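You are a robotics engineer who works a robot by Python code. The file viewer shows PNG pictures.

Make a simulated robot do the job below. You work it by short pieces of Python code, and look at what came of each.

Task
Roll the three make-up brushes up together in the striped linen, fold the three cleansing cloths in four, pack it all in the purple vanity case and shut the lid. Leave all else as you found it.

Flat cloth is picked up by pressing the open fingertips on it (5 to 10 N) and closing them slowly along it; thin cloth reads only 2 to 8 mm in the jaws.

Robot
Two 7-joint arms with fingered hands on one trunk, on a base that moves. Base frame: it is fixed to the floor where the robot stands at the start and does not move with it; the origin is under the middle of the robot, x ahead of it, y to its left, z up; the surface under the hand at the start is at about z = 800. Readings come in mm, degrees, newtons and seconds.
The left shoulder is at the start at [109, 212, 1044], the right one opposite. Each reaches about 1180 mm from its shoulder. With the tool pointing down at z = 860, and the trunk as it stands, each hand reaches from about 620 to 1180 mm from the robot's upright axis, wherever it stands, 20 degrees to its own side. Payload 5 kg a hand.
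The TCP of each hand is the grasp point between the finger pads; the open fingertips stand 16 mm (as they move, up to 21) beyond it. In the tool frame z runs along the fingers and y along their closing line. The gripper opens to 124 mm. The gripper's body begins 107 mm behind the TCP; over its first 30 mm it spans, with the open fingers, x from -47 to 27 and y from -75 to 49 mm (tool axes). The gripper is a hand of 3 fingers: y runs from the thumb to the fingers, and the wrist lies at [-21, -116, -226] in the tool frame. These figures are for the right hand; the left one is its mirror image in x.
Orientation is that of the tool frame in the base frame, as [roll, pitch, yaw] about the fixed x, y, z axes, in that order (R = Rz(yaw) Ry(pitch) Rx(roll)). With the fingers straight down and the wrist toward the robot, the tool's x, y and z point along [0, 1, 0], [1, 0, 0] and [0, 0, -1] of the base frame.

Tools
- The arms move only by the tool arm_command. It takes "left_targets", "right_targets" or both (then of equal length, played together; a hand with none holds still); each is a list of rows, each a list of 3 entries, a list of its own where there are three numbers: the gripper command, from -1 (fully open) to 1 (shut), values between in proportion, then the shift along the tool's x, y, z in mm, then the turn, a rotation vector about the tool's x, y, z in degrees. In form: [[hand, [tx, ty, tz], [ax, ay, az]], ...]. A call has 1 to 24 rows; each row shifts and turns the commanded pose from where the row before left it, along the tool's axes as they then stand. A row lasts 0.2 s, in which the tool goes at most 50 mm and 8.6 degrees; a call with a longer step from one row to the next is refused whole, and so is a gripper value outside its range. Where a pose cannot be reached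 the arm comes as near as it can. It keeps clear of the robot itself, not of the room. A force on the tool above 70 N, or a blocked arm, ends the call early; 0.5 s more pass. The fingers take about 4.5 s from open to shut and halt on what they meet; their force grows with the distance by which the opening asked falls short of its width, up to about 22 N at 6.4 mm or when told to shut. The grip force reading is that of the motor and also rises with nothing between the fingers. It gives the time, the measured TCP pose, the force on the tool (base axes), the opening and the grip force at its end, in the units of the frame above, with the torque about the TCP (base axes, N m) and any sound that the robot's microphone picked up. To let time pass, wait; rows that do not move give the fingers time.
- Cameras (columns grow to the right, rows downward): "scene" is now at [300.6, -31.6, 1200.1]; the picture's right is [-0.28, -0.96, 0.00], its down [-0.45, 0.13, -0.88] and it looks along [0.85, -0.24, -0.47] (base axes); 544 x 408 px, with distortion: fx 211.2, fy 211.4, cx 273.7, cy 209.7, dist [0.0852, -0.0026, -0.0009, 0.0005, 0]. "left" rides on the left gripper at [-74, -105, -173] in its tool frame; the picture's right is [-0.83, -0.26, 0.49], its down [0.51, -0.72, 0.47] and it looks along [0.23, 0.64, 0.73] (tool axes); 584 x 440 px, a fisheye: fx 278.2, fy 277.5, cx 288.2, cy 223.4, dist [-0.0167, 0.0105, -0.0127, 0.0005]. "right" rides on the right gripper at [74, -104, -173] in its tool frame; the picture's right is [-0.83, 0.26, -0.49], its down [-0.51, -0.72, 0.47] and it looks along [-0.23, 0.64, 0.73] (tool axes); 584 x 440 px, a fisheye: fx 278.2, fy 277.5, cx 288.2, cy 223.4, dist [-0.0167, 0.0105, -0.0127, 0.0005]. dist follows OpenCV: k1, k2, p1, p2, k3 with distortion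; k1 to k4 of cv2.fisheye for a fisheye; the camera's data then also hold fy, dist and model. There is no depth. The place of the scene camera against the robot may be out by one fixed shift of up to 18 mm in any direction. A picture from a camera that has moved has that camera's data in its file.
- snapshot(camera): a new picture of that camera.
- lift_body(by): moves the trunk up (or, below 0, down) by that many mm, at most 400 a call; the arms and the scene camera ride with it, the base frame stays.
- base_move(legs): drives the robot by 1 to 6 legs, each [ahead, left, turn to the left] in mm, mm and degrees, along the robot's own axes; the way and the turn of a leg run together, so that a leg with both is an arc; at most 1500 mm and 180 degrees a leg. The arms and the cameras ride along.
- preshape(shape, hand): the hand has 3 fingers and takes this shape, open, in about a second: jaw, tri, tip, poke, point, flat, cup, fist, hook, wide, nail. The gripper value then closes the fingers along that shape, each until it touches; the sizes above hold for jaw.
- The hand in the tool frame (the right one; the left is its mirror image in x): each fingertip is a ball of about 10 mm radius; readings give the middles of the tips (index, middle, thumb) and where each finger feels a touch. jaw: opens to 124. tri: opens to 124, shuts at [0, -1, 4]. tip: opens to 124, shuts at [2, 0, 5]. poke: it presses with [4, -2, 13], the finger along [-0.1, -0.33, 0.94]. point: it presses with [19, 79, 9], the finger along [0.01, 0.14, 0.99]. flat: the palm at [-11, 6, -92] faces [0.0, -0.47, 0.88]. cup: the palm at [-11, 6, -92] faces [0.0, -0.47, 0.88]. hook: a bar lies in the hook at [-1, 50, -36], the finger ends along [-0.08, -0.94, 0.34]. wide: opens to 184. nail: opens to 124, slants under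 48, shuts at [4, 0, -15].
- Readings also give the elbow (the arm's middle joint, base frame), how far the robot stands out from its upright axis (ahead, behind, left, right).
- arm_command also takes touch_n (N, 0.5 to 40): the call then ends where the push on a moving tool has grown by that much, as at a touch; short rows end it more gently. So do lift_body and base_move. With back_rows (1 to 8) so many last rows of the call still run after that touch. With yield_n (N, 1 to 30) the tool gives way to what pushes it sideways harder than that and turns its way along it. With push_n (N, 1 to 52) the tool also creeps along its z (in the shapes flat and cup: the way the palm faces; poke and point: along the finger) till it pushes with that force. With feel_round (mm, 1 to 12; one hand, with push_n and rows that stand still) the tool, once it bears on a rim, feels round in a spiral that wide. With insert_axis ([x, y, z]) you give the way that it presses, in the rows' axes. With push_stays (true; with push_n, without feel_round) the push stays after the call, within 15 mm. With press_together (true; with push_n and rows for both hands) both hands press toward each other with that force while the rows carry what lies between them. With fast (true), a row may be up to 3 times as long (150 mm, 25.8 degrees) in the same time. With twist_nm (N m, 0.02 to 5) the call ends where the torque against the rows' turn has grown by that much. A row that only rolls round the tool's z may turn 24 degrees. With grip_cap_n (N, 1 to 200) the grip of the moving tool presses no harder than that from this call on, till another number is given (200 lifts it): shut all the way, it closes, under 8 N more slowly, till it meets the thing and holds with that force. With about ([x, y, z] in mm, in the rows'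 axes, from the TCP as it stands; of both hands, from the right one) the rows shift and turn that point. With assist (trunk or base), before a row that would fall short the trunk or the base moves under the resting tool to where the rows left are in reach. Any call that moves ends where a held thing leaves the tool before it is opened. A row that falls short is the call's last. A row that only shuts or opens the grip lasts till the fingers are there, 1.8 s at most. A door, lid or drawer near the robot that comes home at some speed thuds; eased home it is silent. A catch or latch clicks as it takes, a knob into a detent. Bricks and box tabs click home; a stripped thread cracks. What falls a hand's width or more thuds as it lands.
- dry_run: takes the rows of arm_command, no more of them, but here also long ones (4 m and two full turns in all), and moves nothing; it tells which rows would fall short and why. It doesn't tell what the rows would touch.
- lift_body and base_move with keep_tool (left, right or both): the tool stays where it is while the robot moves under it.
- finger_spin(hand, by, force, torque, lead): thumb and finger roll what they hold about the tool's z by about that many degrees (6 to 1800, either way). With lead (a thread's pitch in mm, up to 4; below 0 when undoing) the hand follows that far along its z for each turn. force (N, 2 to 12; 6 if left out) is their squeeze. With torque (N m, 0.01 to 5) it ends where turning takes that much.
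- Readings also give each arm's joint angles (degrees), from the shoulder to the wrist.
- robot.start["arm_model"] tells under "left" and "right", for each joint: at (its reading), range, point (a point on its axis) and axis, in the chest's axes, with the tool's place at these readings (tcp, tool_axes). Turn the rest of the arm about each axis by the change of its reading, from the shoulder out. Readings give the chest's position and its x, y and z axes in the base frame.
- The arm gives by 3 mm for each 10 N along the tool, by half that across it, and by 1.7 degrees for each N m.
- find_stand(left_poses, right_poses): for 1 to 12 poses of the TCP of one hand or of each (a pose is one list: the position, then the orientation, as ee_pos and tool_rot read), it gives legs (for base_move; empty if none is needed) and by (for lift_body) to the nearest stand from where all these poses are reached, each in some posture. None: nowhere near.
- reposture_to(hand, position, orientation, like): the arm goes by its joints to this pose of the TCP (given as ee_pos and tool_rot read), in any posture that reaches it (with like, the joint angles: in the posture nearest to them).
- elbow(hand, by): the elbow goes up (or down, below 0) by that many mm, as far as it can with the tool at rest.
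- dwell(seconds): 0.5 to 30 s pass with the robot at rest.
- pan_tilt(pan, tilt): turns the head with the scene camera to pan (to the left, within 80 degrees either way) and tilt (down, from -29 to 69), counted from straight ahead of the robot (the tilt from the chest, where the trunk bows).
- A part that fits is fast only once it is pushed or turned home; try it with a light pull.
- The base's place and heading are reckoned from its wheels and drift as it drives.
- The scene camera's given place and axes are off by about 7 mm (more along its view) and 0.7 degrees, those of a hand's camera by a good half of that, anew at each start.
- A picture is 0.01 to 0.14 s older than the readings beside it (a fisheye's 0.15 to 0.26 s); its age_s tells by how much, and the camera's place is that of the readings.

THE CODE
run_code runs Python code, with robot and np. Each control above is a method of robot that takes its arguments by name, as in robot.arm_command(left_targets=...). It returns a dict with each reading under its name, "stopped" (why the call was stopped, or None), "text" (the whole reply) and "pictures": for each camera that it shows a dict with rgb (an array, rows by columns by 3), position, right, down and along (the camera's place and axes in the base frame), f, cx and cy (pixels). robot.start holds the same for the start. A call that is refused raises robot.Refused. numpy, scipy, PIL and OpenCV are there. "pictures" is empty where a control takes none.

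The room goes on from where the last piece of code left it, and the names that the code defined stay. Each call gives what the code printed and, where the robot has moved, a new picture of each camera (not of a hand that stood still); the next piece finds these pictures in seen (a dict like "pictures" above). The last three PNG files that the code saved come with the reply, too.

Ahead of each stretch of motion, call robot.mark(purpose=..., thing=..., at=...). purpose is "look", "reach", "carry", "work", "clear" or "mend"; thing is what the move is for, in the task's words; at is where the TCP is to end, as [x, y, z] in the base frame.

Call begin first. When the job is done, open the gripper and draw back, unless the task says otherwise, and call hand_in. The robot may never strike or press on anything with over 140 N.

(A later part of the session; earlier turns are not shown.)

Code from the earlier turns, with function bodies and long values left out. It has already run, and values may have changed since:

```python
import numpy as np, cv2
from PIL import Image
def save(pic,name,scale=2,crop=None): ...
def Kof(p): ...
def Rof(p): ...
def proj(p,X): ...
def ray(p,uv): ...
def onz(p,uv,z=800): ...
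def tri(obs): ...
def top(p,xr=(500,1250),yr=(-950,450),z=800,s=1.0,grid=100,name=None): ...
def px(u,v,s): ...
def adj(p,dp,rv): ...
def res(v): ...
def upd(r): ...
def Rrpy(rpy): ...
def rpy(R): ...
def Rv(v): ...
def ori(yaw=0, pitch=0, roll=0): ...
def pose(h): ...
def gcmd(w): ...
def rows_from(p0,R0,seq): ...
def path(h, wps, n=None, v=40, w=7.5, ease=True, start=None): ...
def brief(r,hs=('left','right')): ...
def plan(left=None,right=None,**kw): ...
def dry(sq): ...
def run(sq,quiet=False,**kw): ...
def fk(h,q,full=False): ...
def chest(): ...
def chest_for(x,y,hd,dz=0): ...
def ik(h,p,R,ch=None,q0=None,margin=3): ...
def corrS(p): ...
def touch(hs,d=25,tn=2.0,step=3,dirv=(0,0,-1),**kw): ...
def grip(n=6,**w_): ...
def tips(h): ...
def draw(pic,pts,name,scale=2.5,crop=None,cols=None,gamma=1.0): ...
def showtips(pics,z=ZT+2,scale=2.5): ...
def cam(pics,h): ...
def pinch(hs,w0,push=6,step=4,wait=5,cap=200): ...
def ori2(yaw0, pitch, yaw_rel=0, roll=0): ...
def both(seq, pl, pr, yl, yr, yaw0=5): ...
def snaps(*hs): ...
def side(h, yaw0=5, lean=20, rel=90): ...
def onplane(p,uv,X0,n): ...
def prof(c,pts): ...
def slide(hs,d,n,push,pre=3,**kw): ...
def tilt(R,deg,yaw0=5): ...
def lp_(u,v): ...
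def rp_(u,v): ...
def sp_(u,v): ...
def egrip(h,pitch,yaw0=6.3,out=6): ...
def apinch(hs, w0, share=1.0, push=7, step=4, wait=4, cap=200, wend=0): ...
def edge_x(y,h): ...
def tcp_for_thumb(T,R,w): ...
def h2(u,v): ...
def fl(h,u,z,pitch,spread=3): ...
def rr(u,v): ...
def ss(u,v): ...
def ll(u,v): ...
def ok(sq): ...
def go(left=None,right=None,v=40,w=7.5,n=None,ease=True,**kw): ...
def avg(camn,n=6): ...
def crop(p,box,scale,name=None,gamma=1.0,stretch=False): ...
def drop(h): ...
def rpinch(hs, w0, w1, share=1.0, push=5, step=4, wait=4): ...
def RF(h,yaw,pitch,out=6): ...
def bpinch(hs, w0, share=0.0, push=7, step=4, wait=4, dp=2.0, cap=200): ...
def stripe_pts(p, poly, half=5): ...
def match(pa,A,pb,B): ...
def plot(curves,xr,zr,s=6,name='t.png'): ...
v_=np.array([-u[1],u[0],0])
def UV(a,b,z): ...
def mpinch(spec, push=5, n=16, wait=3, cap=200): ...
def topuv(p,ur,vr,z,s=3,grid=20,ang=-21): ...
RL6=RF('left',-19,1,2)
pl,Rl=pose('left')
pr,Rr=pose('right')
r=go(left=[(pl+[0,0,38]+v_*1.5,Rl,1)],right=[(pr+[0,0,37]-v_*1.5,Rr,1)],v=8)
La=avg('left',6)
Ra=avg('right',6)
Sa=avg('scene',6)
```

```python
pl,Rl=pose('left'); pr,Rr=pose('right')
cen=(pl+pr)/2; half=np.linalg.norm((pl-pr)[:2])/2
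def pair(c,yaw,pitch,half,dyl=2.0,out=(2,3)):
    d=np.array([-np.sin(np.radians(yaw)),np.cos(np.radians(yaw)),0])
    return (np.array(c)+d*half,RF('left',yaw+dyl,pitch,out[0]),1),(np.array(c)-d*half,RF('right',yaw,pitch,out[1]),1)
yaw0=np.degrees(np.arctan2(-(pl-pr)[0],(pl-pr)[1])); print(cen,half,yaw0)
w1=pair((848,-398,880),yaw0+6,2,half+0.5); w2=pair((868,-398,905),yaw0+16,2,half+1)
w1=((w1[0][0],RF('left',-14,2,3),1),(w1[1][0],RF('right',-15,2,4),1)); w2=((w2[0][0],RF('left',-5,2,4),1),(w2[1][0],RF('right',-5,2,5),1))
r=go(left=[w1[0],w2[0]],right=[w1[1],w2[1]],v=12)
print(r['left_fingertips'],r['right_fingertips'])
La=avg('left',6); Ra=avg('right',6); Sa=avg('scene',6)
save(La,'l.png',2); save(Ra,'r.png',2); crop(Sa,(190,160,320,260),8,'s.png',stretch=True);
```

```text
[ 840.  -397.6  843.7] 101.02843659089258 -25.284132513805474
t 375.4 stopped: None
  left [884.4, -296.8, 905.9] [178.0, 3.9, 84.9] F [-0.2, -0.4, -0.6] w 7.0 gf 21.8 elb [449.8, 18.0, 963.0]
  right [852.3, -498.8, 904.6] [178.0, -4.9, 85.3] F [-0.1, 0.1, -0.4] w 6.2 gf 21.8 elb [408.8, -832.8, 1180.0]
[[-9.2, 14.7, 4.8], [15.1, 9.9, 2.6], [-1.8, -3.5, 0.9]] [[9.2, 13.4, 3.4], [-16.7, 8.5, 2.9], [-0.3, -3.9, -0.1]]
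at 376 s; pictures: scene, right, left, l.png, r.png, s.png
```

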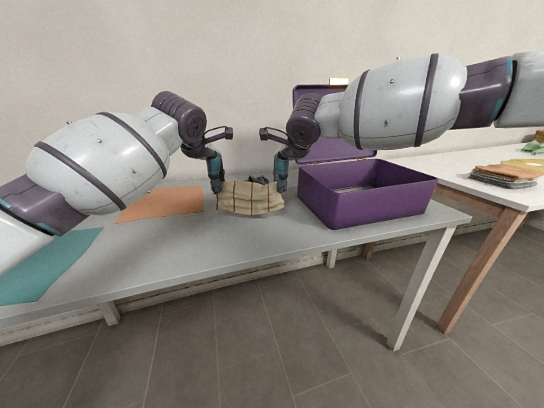

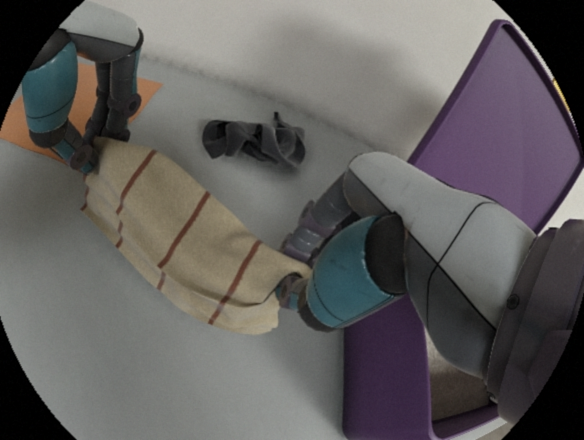

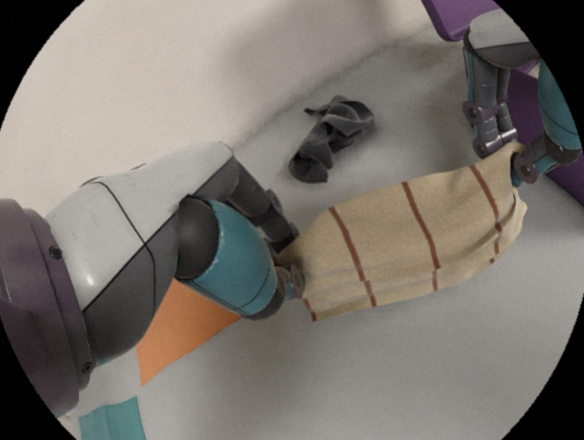

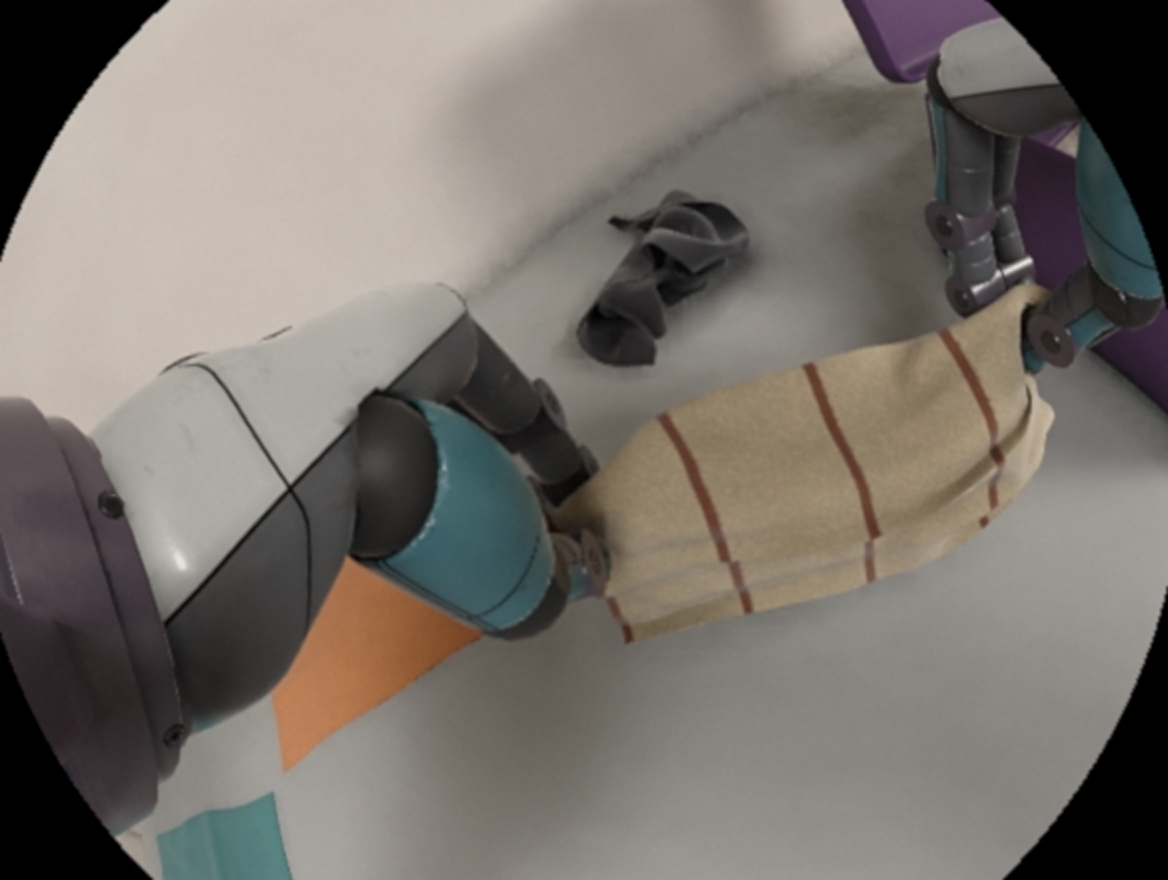

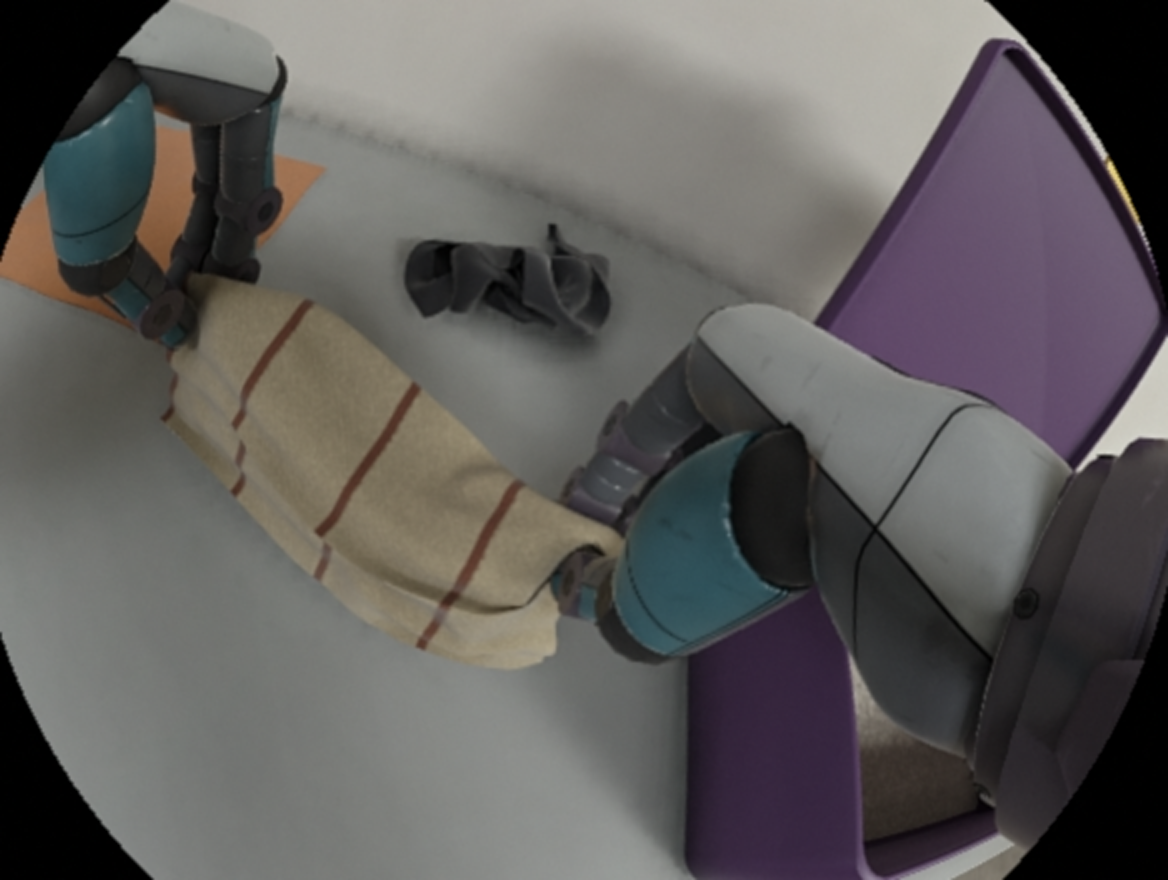

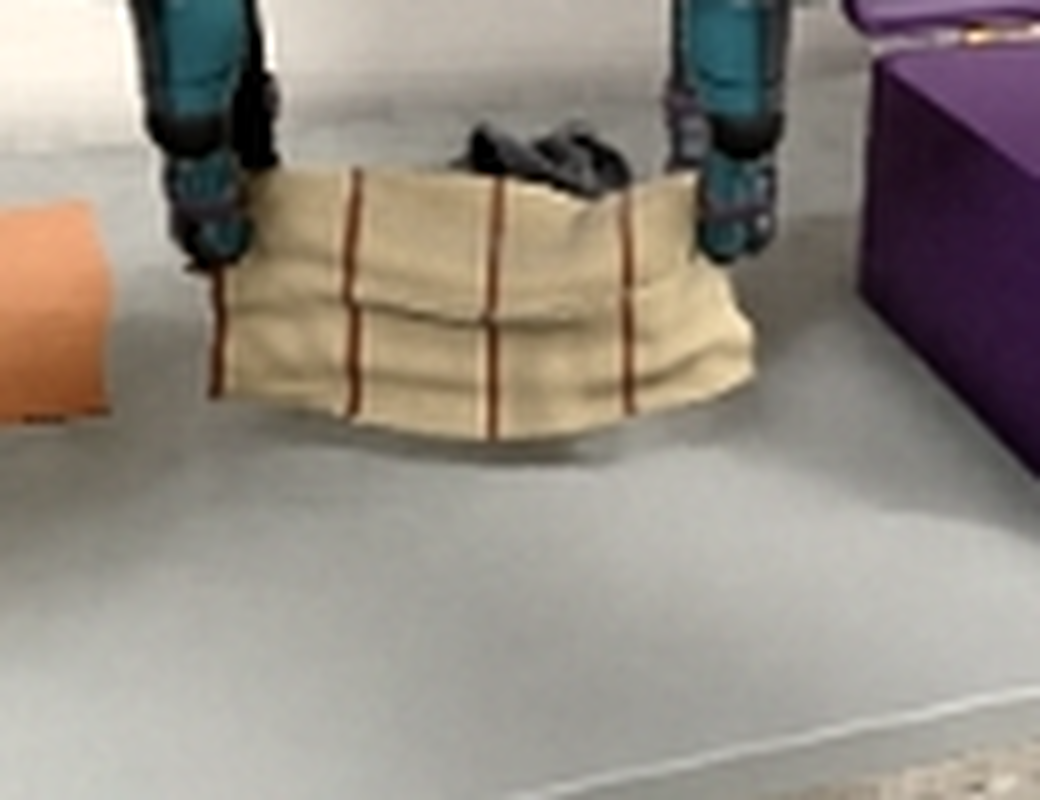

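```python
S2=lambda x,y:np.array([190+x/8,160+y/8])
for nm,a,b,c in [('end1',(629,641),(164,418),(215,396)),('end2',(749,611),(233,494),(353,417)),('end3',(870,580),(317,578),(492,440)),('end4',(982,524),(420,649),(629,414)),('knee3',(875,536),(320,534),(491,318)),('top3',(810,365),(418,384),(499,179)),('top2',(662,415),(310,302),(357,170)),('top4',(944,332),(519,482),(626,189))]:
    print(nm,tri([(La,np.array(a)/2-0.25),(Ra,np.array(b)/2-0.25)]),tri([(La,np.array(a)/2-0.25),(Ra,np.array(b)/2-0.25),(Sa,S2(*c))])[0])
```

```text
end1 (array([ 871.8, -288.4,  832.1]), [1.7, 1.7]) [ 857.1 -299.3  868.5]
end2 (array([ 853.9, -345.6,  831. ]), [2.4, 2.4]) [ 842.6 -350.1  863.2]
end3 (array([ 835.3, -401. ,  826.3]), [2.3, 2.3]) [ 827.1 -401.1  855.7]
end4 (array([ 819.7, -456.7,  838.5]), [3.0, 3.0]) [ 813.  -452.4  868.1]
knee3 (array([ 833.9, -401.4,  880.1]), [2.1, 2.1]) [ 823.4 -401.8  911.2]
top3 (array([ 889. , -413.7,  919.1]), [1.7, 1.7]) [ 867.6 -411.6  949.5]
top2 (array([ 905. , -357. ,  920.7]), [2.6, 2.6]) [ 879.7 -361.4  952.4]
top4 (array([ 865.1, -462.3,  921.1]), [2.1, 2.1]) [ 851.4 -457.   946.2]
at 376 s; pictures: none, as the robot has not moved
```

```python
print(Sa['position'],Sa['along'])
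T=np.vstack([tips('left'),tips('right')])
print(np.round(T)); print(np.round(proj(Sa,T),1))
print(np.round(proj(Sa,np.array([[835,-401,826],[834,-401,880],[889,-414,919.]])),1))
draw(Sa,np.vstack([T,[[835,-401,826],[834,-401,880],[889,-414,919.]]]),'s.png',3)
```

```text
[ 216.3 -360.3 1198.5] [ 0.9 -0.2 -0.5]
[[ 898. -308.  902.]
 [ 896. -283.  903.]
 [ 881. -298.  905.]
 [ 867. -491.  902.]
 [ 860. -516.  901.]
 [ 848. -499.  905.]]
[[220.5 196.2]
 [212.8 197. ]
 [217.3 197.8]
 [275.1 195.8]
 [282.7 196.6]
 [278.5 197.3]]
[[251.  222.2]
 [250.2 208.2]
 [251.9 190.5]]
at 376 s; pictures: s.png
```

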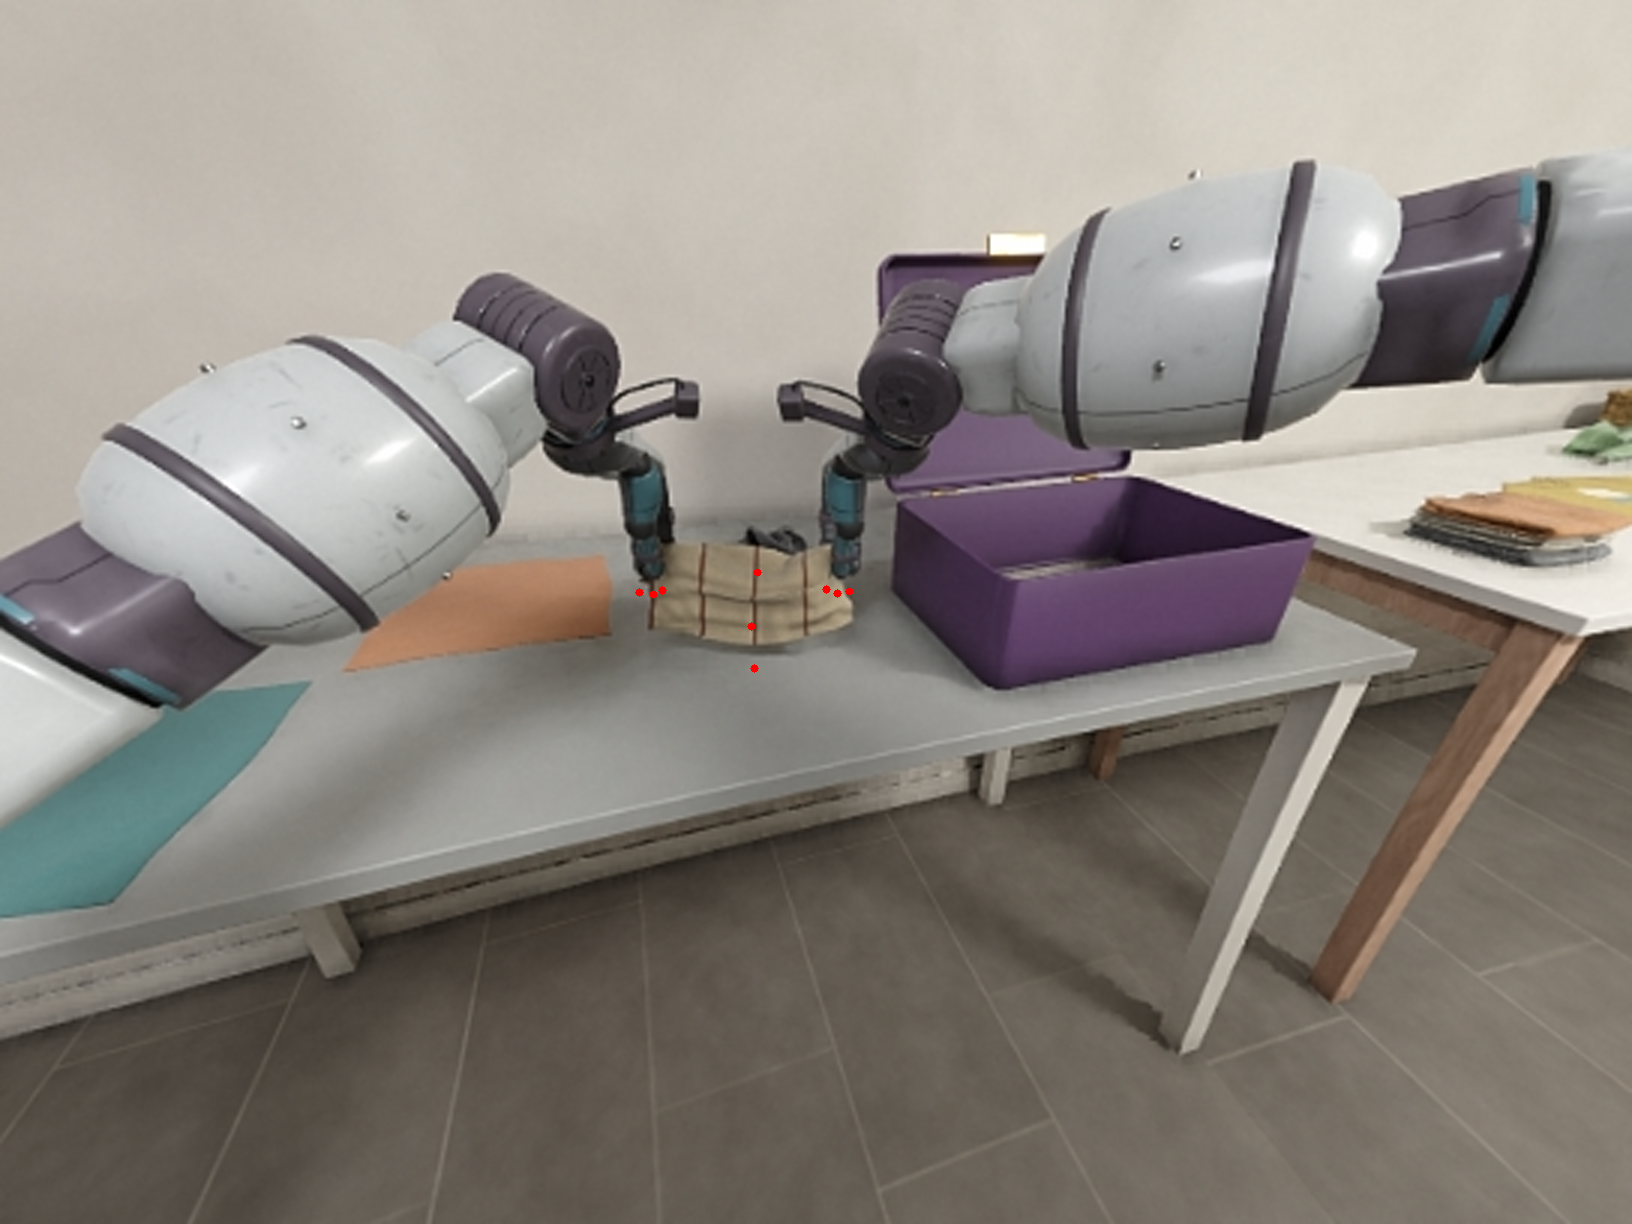

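```python
Sc2=corrS(Sa); print(Sc2['position'],Sa['position'])
print(np.round(proj(Sc2,T),1))
print(np.round(proj(Sc2,np.array([[835,-401,826],[834,-401,880],[889,-414,919.]])),1))
```

```text
[ 220.8 -357.1 1177.6] [ 216.3 -360.3 1198.5]
[[219.8 187.8]
 [212.  188.5]
 [216.6 189.3]
 [275.6 187.4]
 [283.4 188.2]
 [279.1 188.8]]
[[251.1 214.3]
 [250.2 199.9]
 [251.9 181.9]]
at 376 s; pictures: none, as the robot has not moved
```

```python
def avg(camn,n=6):
    ims=[snaps(camn)[camn] for _ in range(n)]
    p=dict(ims[0]); p['rgb']=np.clip(np.mean([i['rgb'].astype(float) for i in ims],0),0,255).astype(np.uint8)
    return cam({camn:p},camn)
hf=102.2
def PW(c,yaw,pitch,out=4):
    d=np.array([-np.sin(np.radians(yaw)),np.cos(np.radians(yaw)),0])
    return (np.array(c)+d*hf,RF('left',yaw+2,pitch,out),1),(np.array(c)-d*hf,RF('right',yaw+2,pitch,out),1)
W=[PW((895,-398,896),-3,2),PW((893,-398,872),0,2),PW((860,-398,858),1,2),PW((815,-398,838),1,2),PW((785,-398,824),1,2),PW((772,-398,817),1,2)]
robot.mark(purpose='work',thing='striped linen with the brushes',at=[774,-500,817])
r=go(left=[w[0] for w in W],right=[w[1] for w in W],v=11)
La=avg('left',6); Ra=avg('right',6); Sa=avg('scene',6)
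save(La,'l.png',2); save(Ra,'r.png',2); crop(Sa,(190,180,320,280),8,'s.png',stretch=True);
```

```text
t 379.9 stopped: None
  left [770.5, -296.0, 816.9] [178.0, 4.0, 92.7] F [0.1, 0.4, 0.5] w 7.0 gf 22.5 elb [405.0, 78.0, 892.1]
  right [773.1, -500.4, 817.4] [178.2, -4.2, 93.1] F [0.6, -0.4, 2.3] w 6.2 gf 7.6 elb [381.9, -879.1, 1143.0]
at 380 s; pictures: scene, right, left, l.png, r.png, s.png
```

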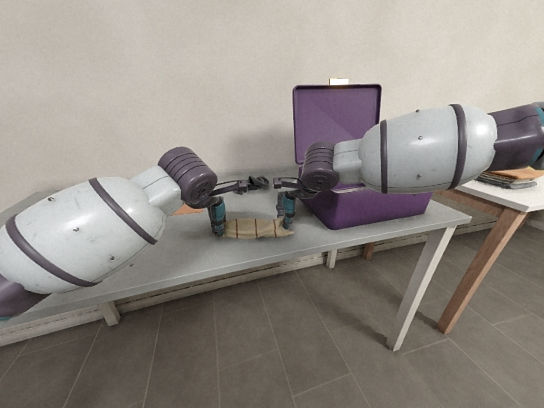

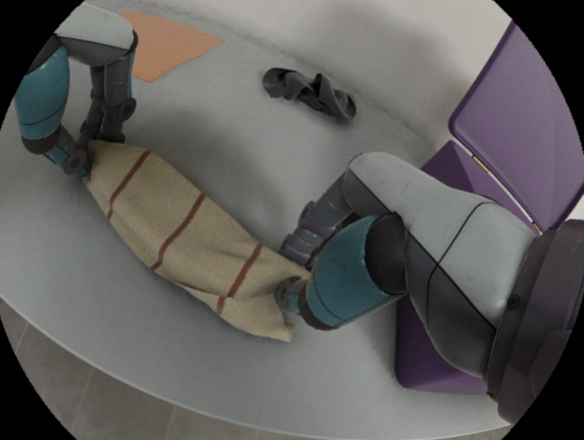

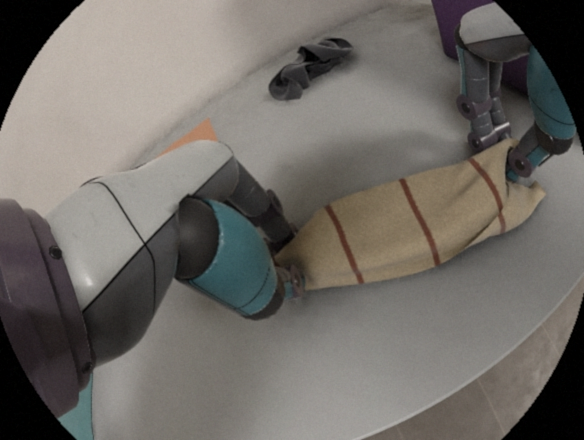

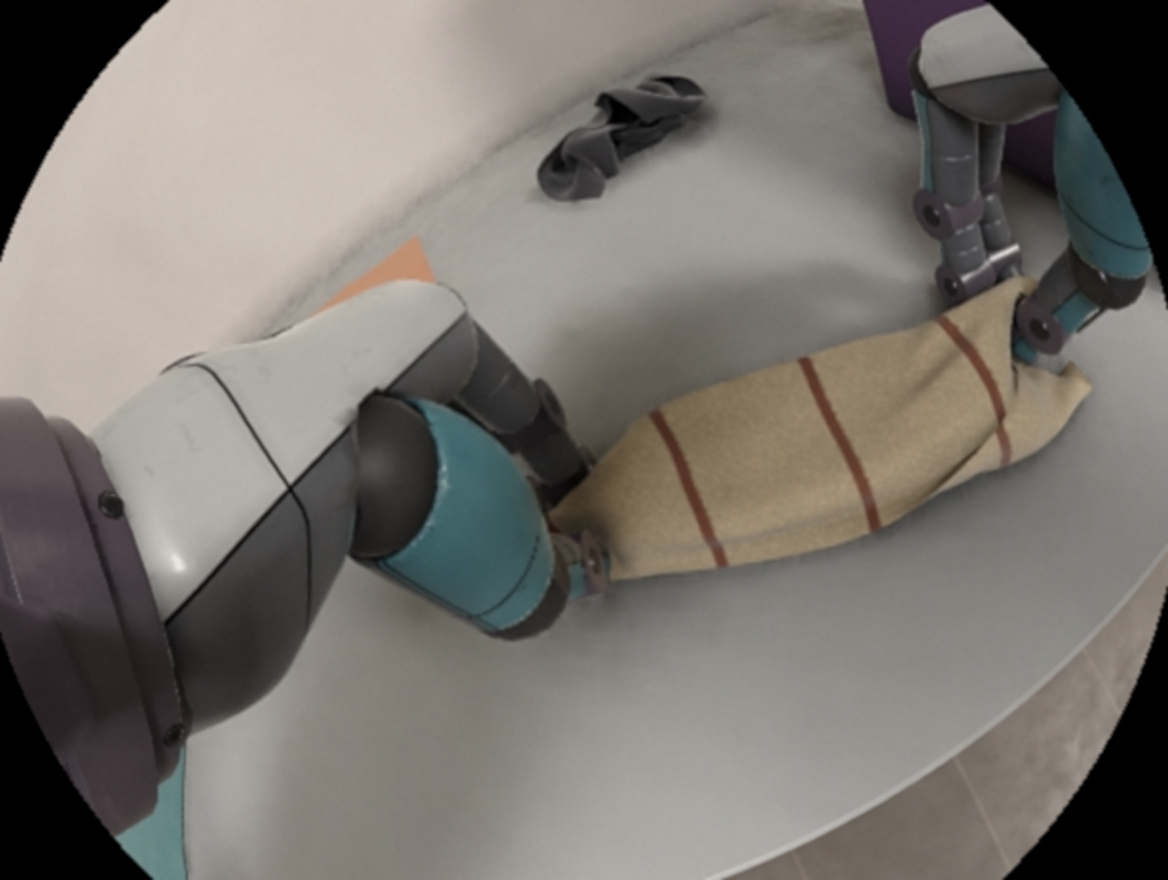

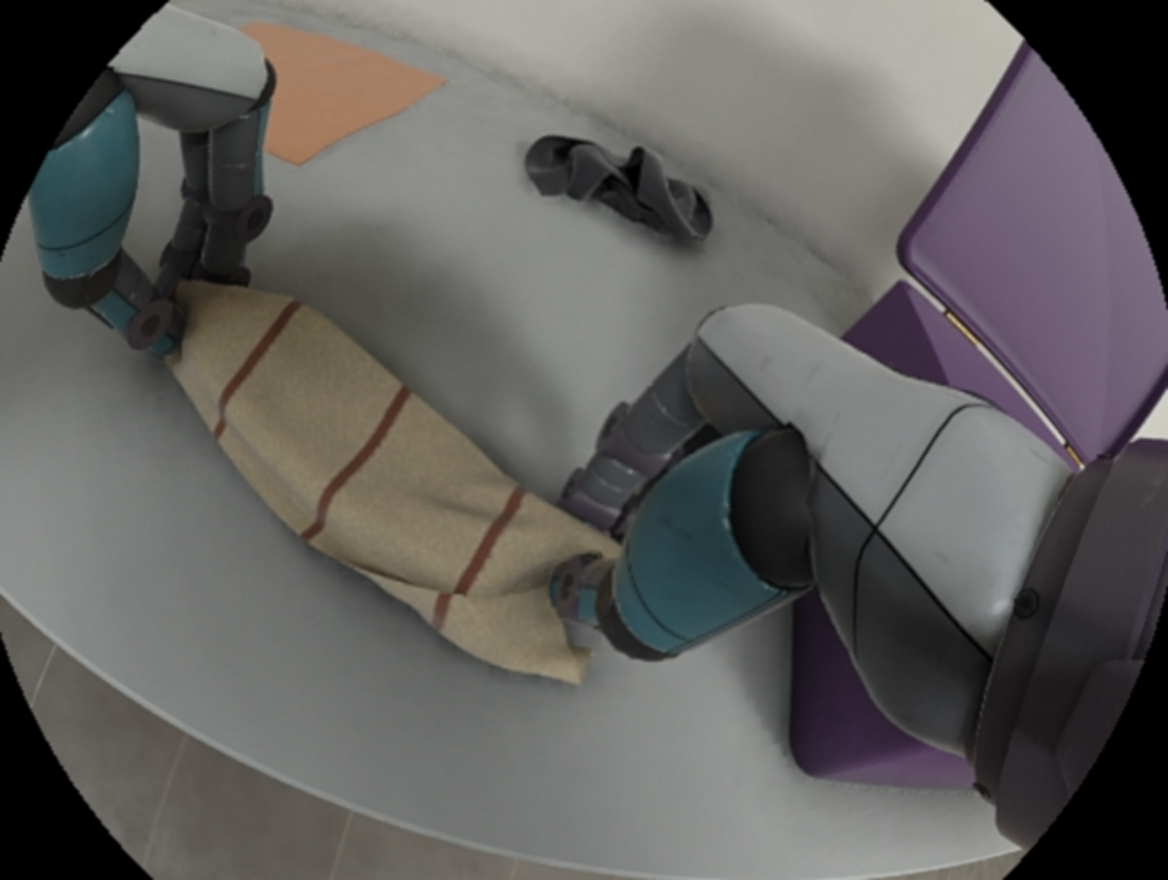

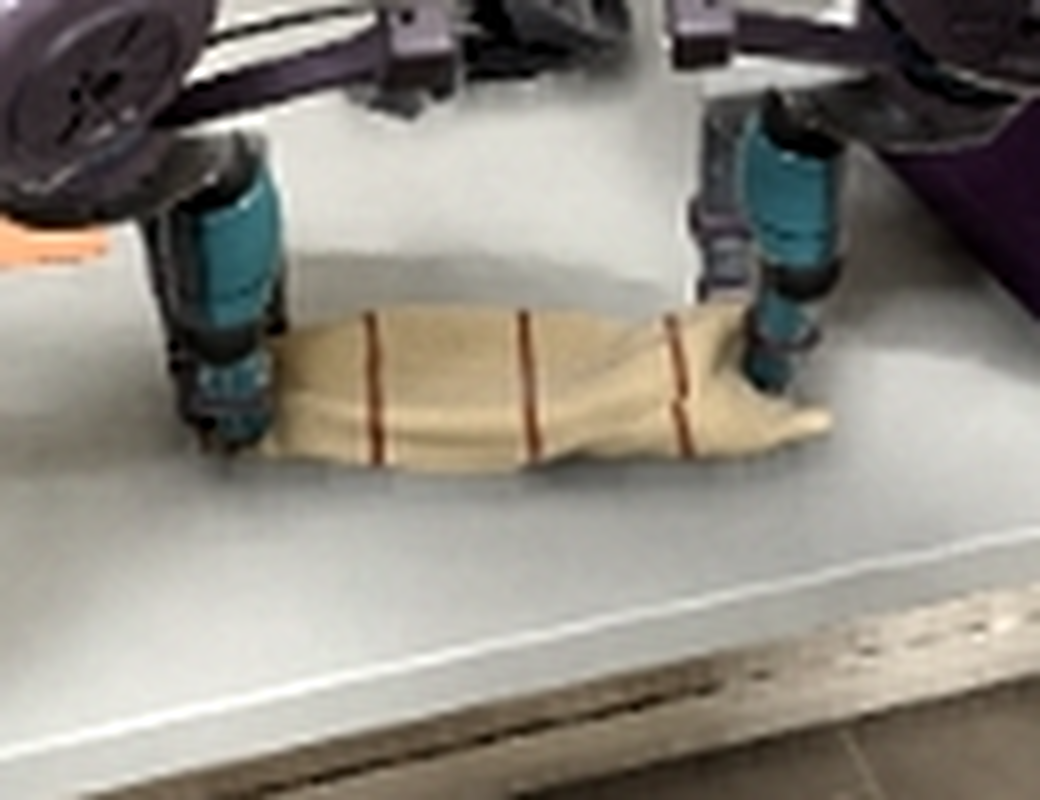

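```python
pl,Rl=pose('left'); pr,Rr=pose('right')
robot.mark(purpose='clear',thing='striped linen with the brushes',at=[775,-510,890])
r=go(left=[(pl+[0,0,2],Rl,gcmd(42)),(pl+[0,3,5],Rl,gcmd(42))],right=[(pr+[0,0,2],Rr,gcmd(42)),(pr+[0,-3,5],Rr,gcmd(42))],n=6,ease=False,quiet=True)
r=go(left=[(pl+[0,14,35],Rl,gcmd(44)),(pl+[0,40,85],Rl,gcmd(44))],right=[(pr+[0,-12,35],Rr,gcmd(44)),(pr+[0,-15,85],Rr,gcmd(44))],v=22)
La=avg('left',6); Ra=avg('right',6); Sa=avg('scene',6)
save(La,'l.png',2); save(Ra,'r.png',2); crop(Sa,(190,180,320,280),8,'s.png',stretch=True);
```

```text
t 384.2 stopped: None
  left [769.8, -255.9, 901.7] [177.7, 4.1, 93.1] F [-0.3, 0.0, -0.2] w 43.9 gf 0.1 elb [406.9, 99.1, 932.9]
  right [773.2, -515.0, 902.0] [178.4, -4.2, 93.1] F [0.0, -0.1, -0.3] w 42.5 gf 0.1 elb [361.7, -888.9, 1172.9]
at 384 s; pictures: scene, right, left, l.png, r.png, s.png
```

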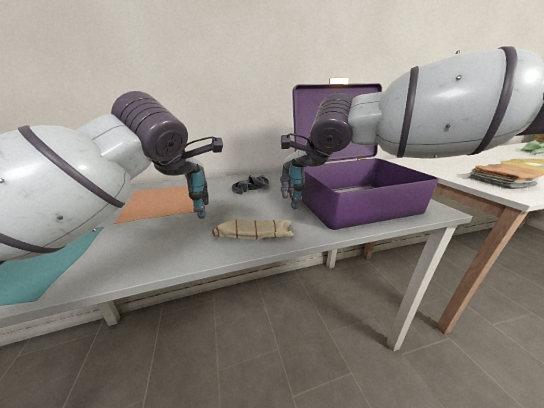

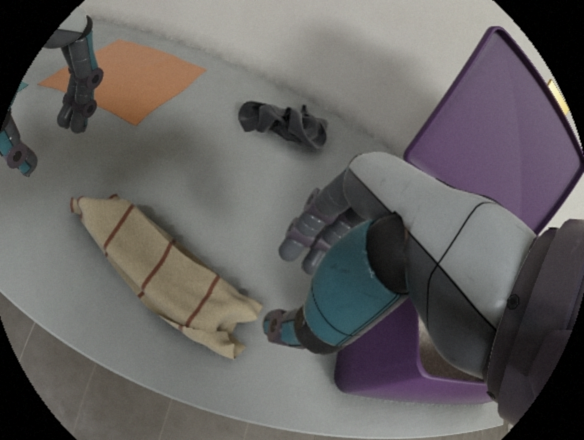

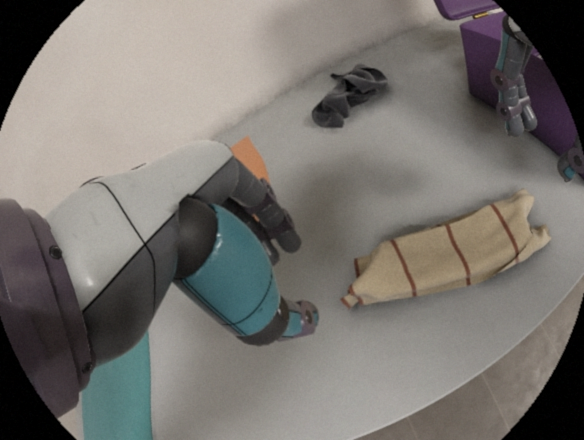

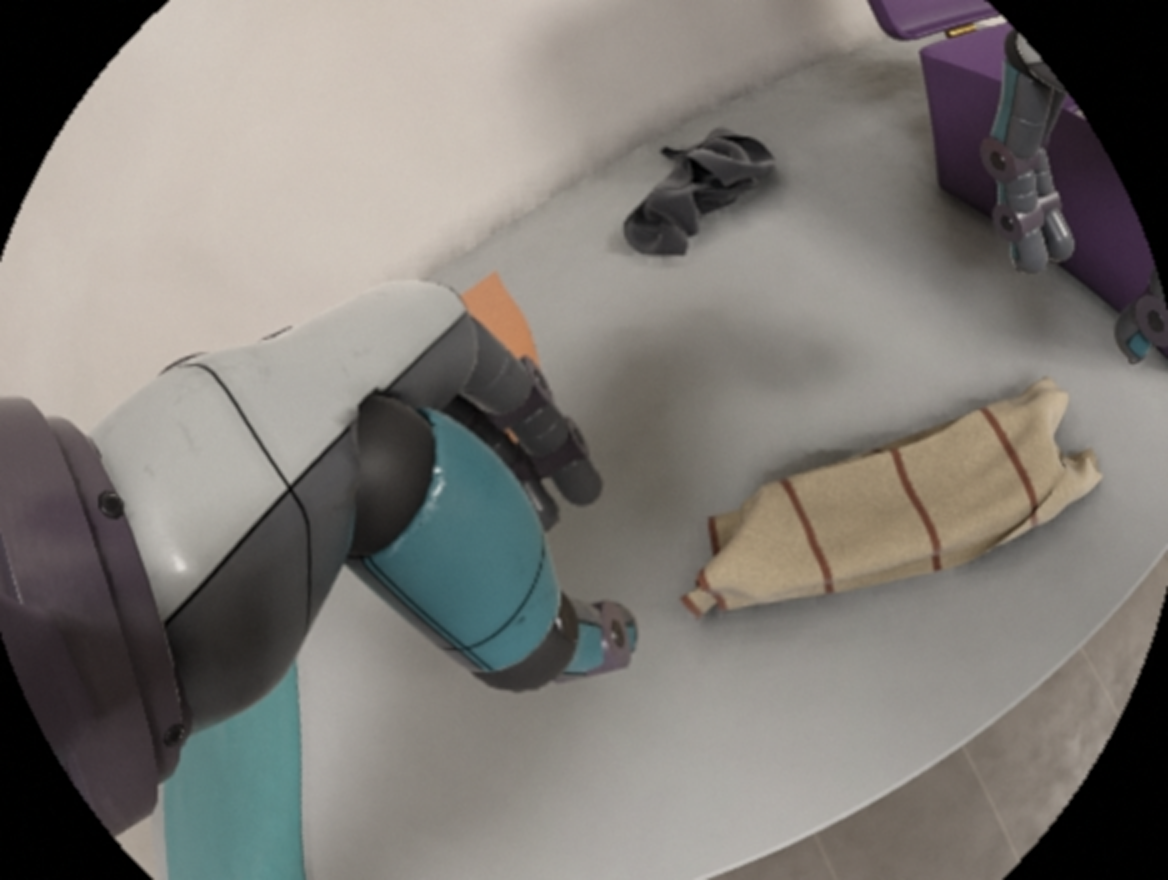

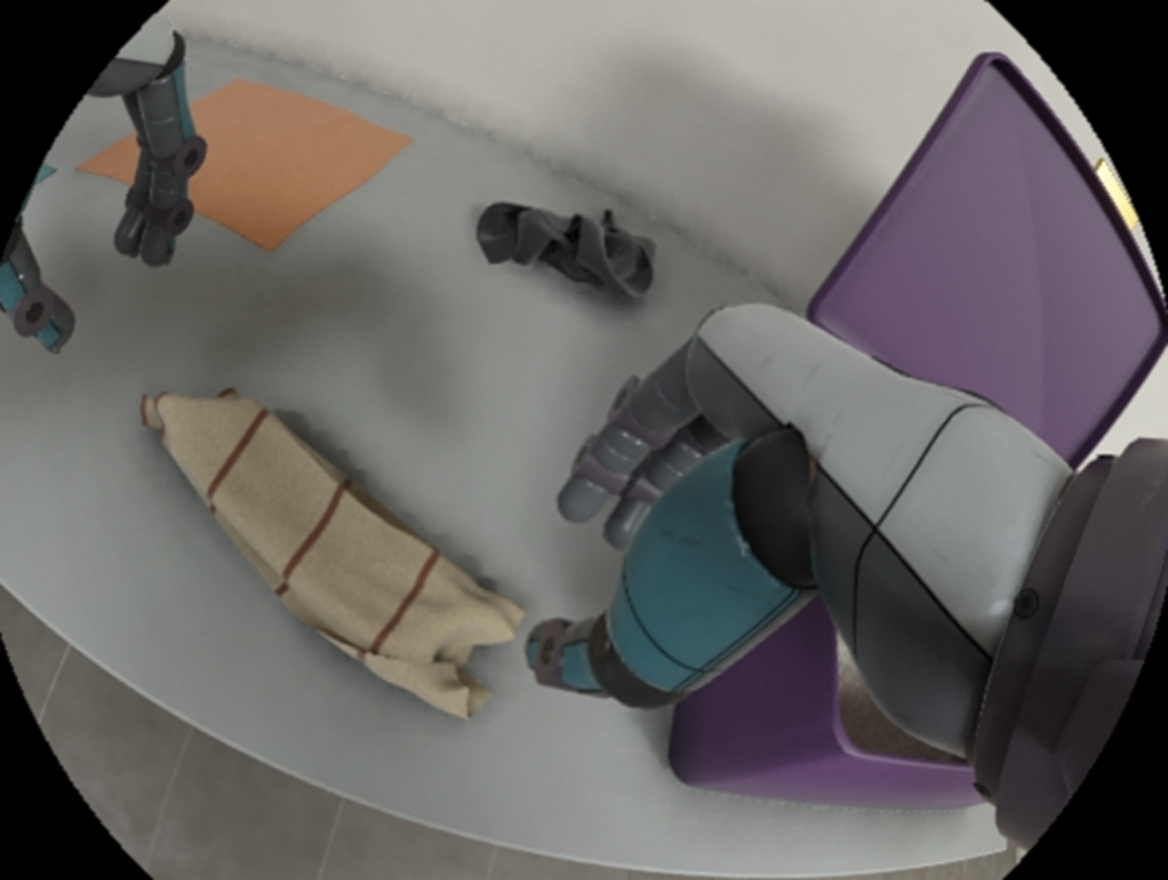

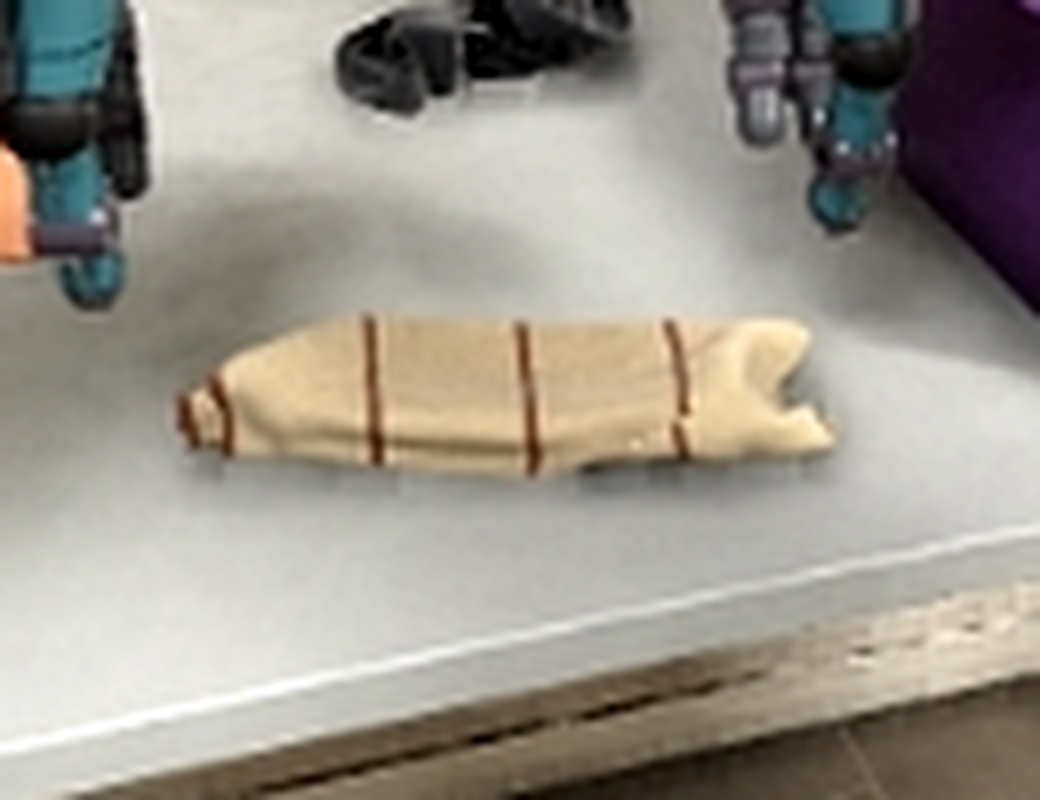

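```python
cs=[]
for nm,la,ra in [('s2',[(787,483),(812,535),(829,580)],[(264,411),(235,455),(211,493)]),('s3',[(895,450),(922,505),(938,555)],[(346,484),(315,535),(288,578)]),('s4',[(987,410),(1018,460),(1035,505)],[(436,552),(408,600),(375,651)])]:
    A=stripe_pts(Ra,ra,half=4); B=stripe_pts(La,la,half=4)
    M=match(Ra,A,La,B); cs.append(M[:,[0,2]]); print(nm,np.round(M).tolist())
a=top(La,(700,860),(-550,-250),z=810,s=3,grid=20); b=top(Ra,(700,860),(-550,-250),z=810,s=3,grid=20)
Image.fromarray(np.vstack([a,b])).save('t.png')
La2=avg('left',16); Ra2=avg('right',16); Sa2=avg('scene',16)
a=crop(La2,(300,55,400,135),7,gamma=0.55); b=crop(Ra2,(232,85,332,165),7,gamma=0.55)
Image.fromarray(np.hstack([a,b])).save('l.png')
top(Sa2,(560,1350),(-700,450),z=797,s=1.1,grid=100,name='s.png');
```

```text
s2 [[798.0, -349.0, 834.0], [793.0, -349.0, 834.0], [789.0, -349.0, 833.0], [785.0, -349.0, 831.0], [782.0, -350.0, 830.0], [778.0, -350.0, 829.0], [774.0, -350.0, 828.0], [770.0, -349.0, 826.0], [767.0, -349.0, 825.0], [762.0, -349.0, 824.0], [758.0, -349.0, 823.0], [755.0, -349.0, 822.0], [751.0, -349.0, 820.0]]
s3 [[790.0, -407.0, 829.0], [786.0, -407.0, 830.0], [783.0, -406.0, 827.0], [780.0, -406.0, 823.0], [777.0, -407.0, 820.0], [774.0, -407.0, 818.0], [770.0, -406.0, 817.0], [765.0, -406.0, 817.0], [761.0, -406.0, 818.0], [757.0, -406.0, 818.0], [752.0, -406.0, 818.0], [748.0, -405.0, 818.0], [744.0, -405.0, 818.0], [741.0, -405.0, 816.0]]
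s4 [[783.0, -463.0, 830.0], [780.0, -463.0, 830.0], [775.0, -463.0, 830.0], [771.0, -463.0, 829.0], [767.0, -463.0, 828.0], [764.0, -464.0, 826.0], [760.0, -463.0, 826.0], [756.0, -463.0, 826.0], [752.0, -462.0, 826.0], [748.0, -462.0, 825.0], [744.0, -462.0, 825.0], [740.0, -461.0, 825.0], [736.0, -460.0, 825.0], [732.0, -459.0, 824.0], [729.0, -459.0, 821.0]]
at 384 s; pictures: t.png, l.png, s.png
```

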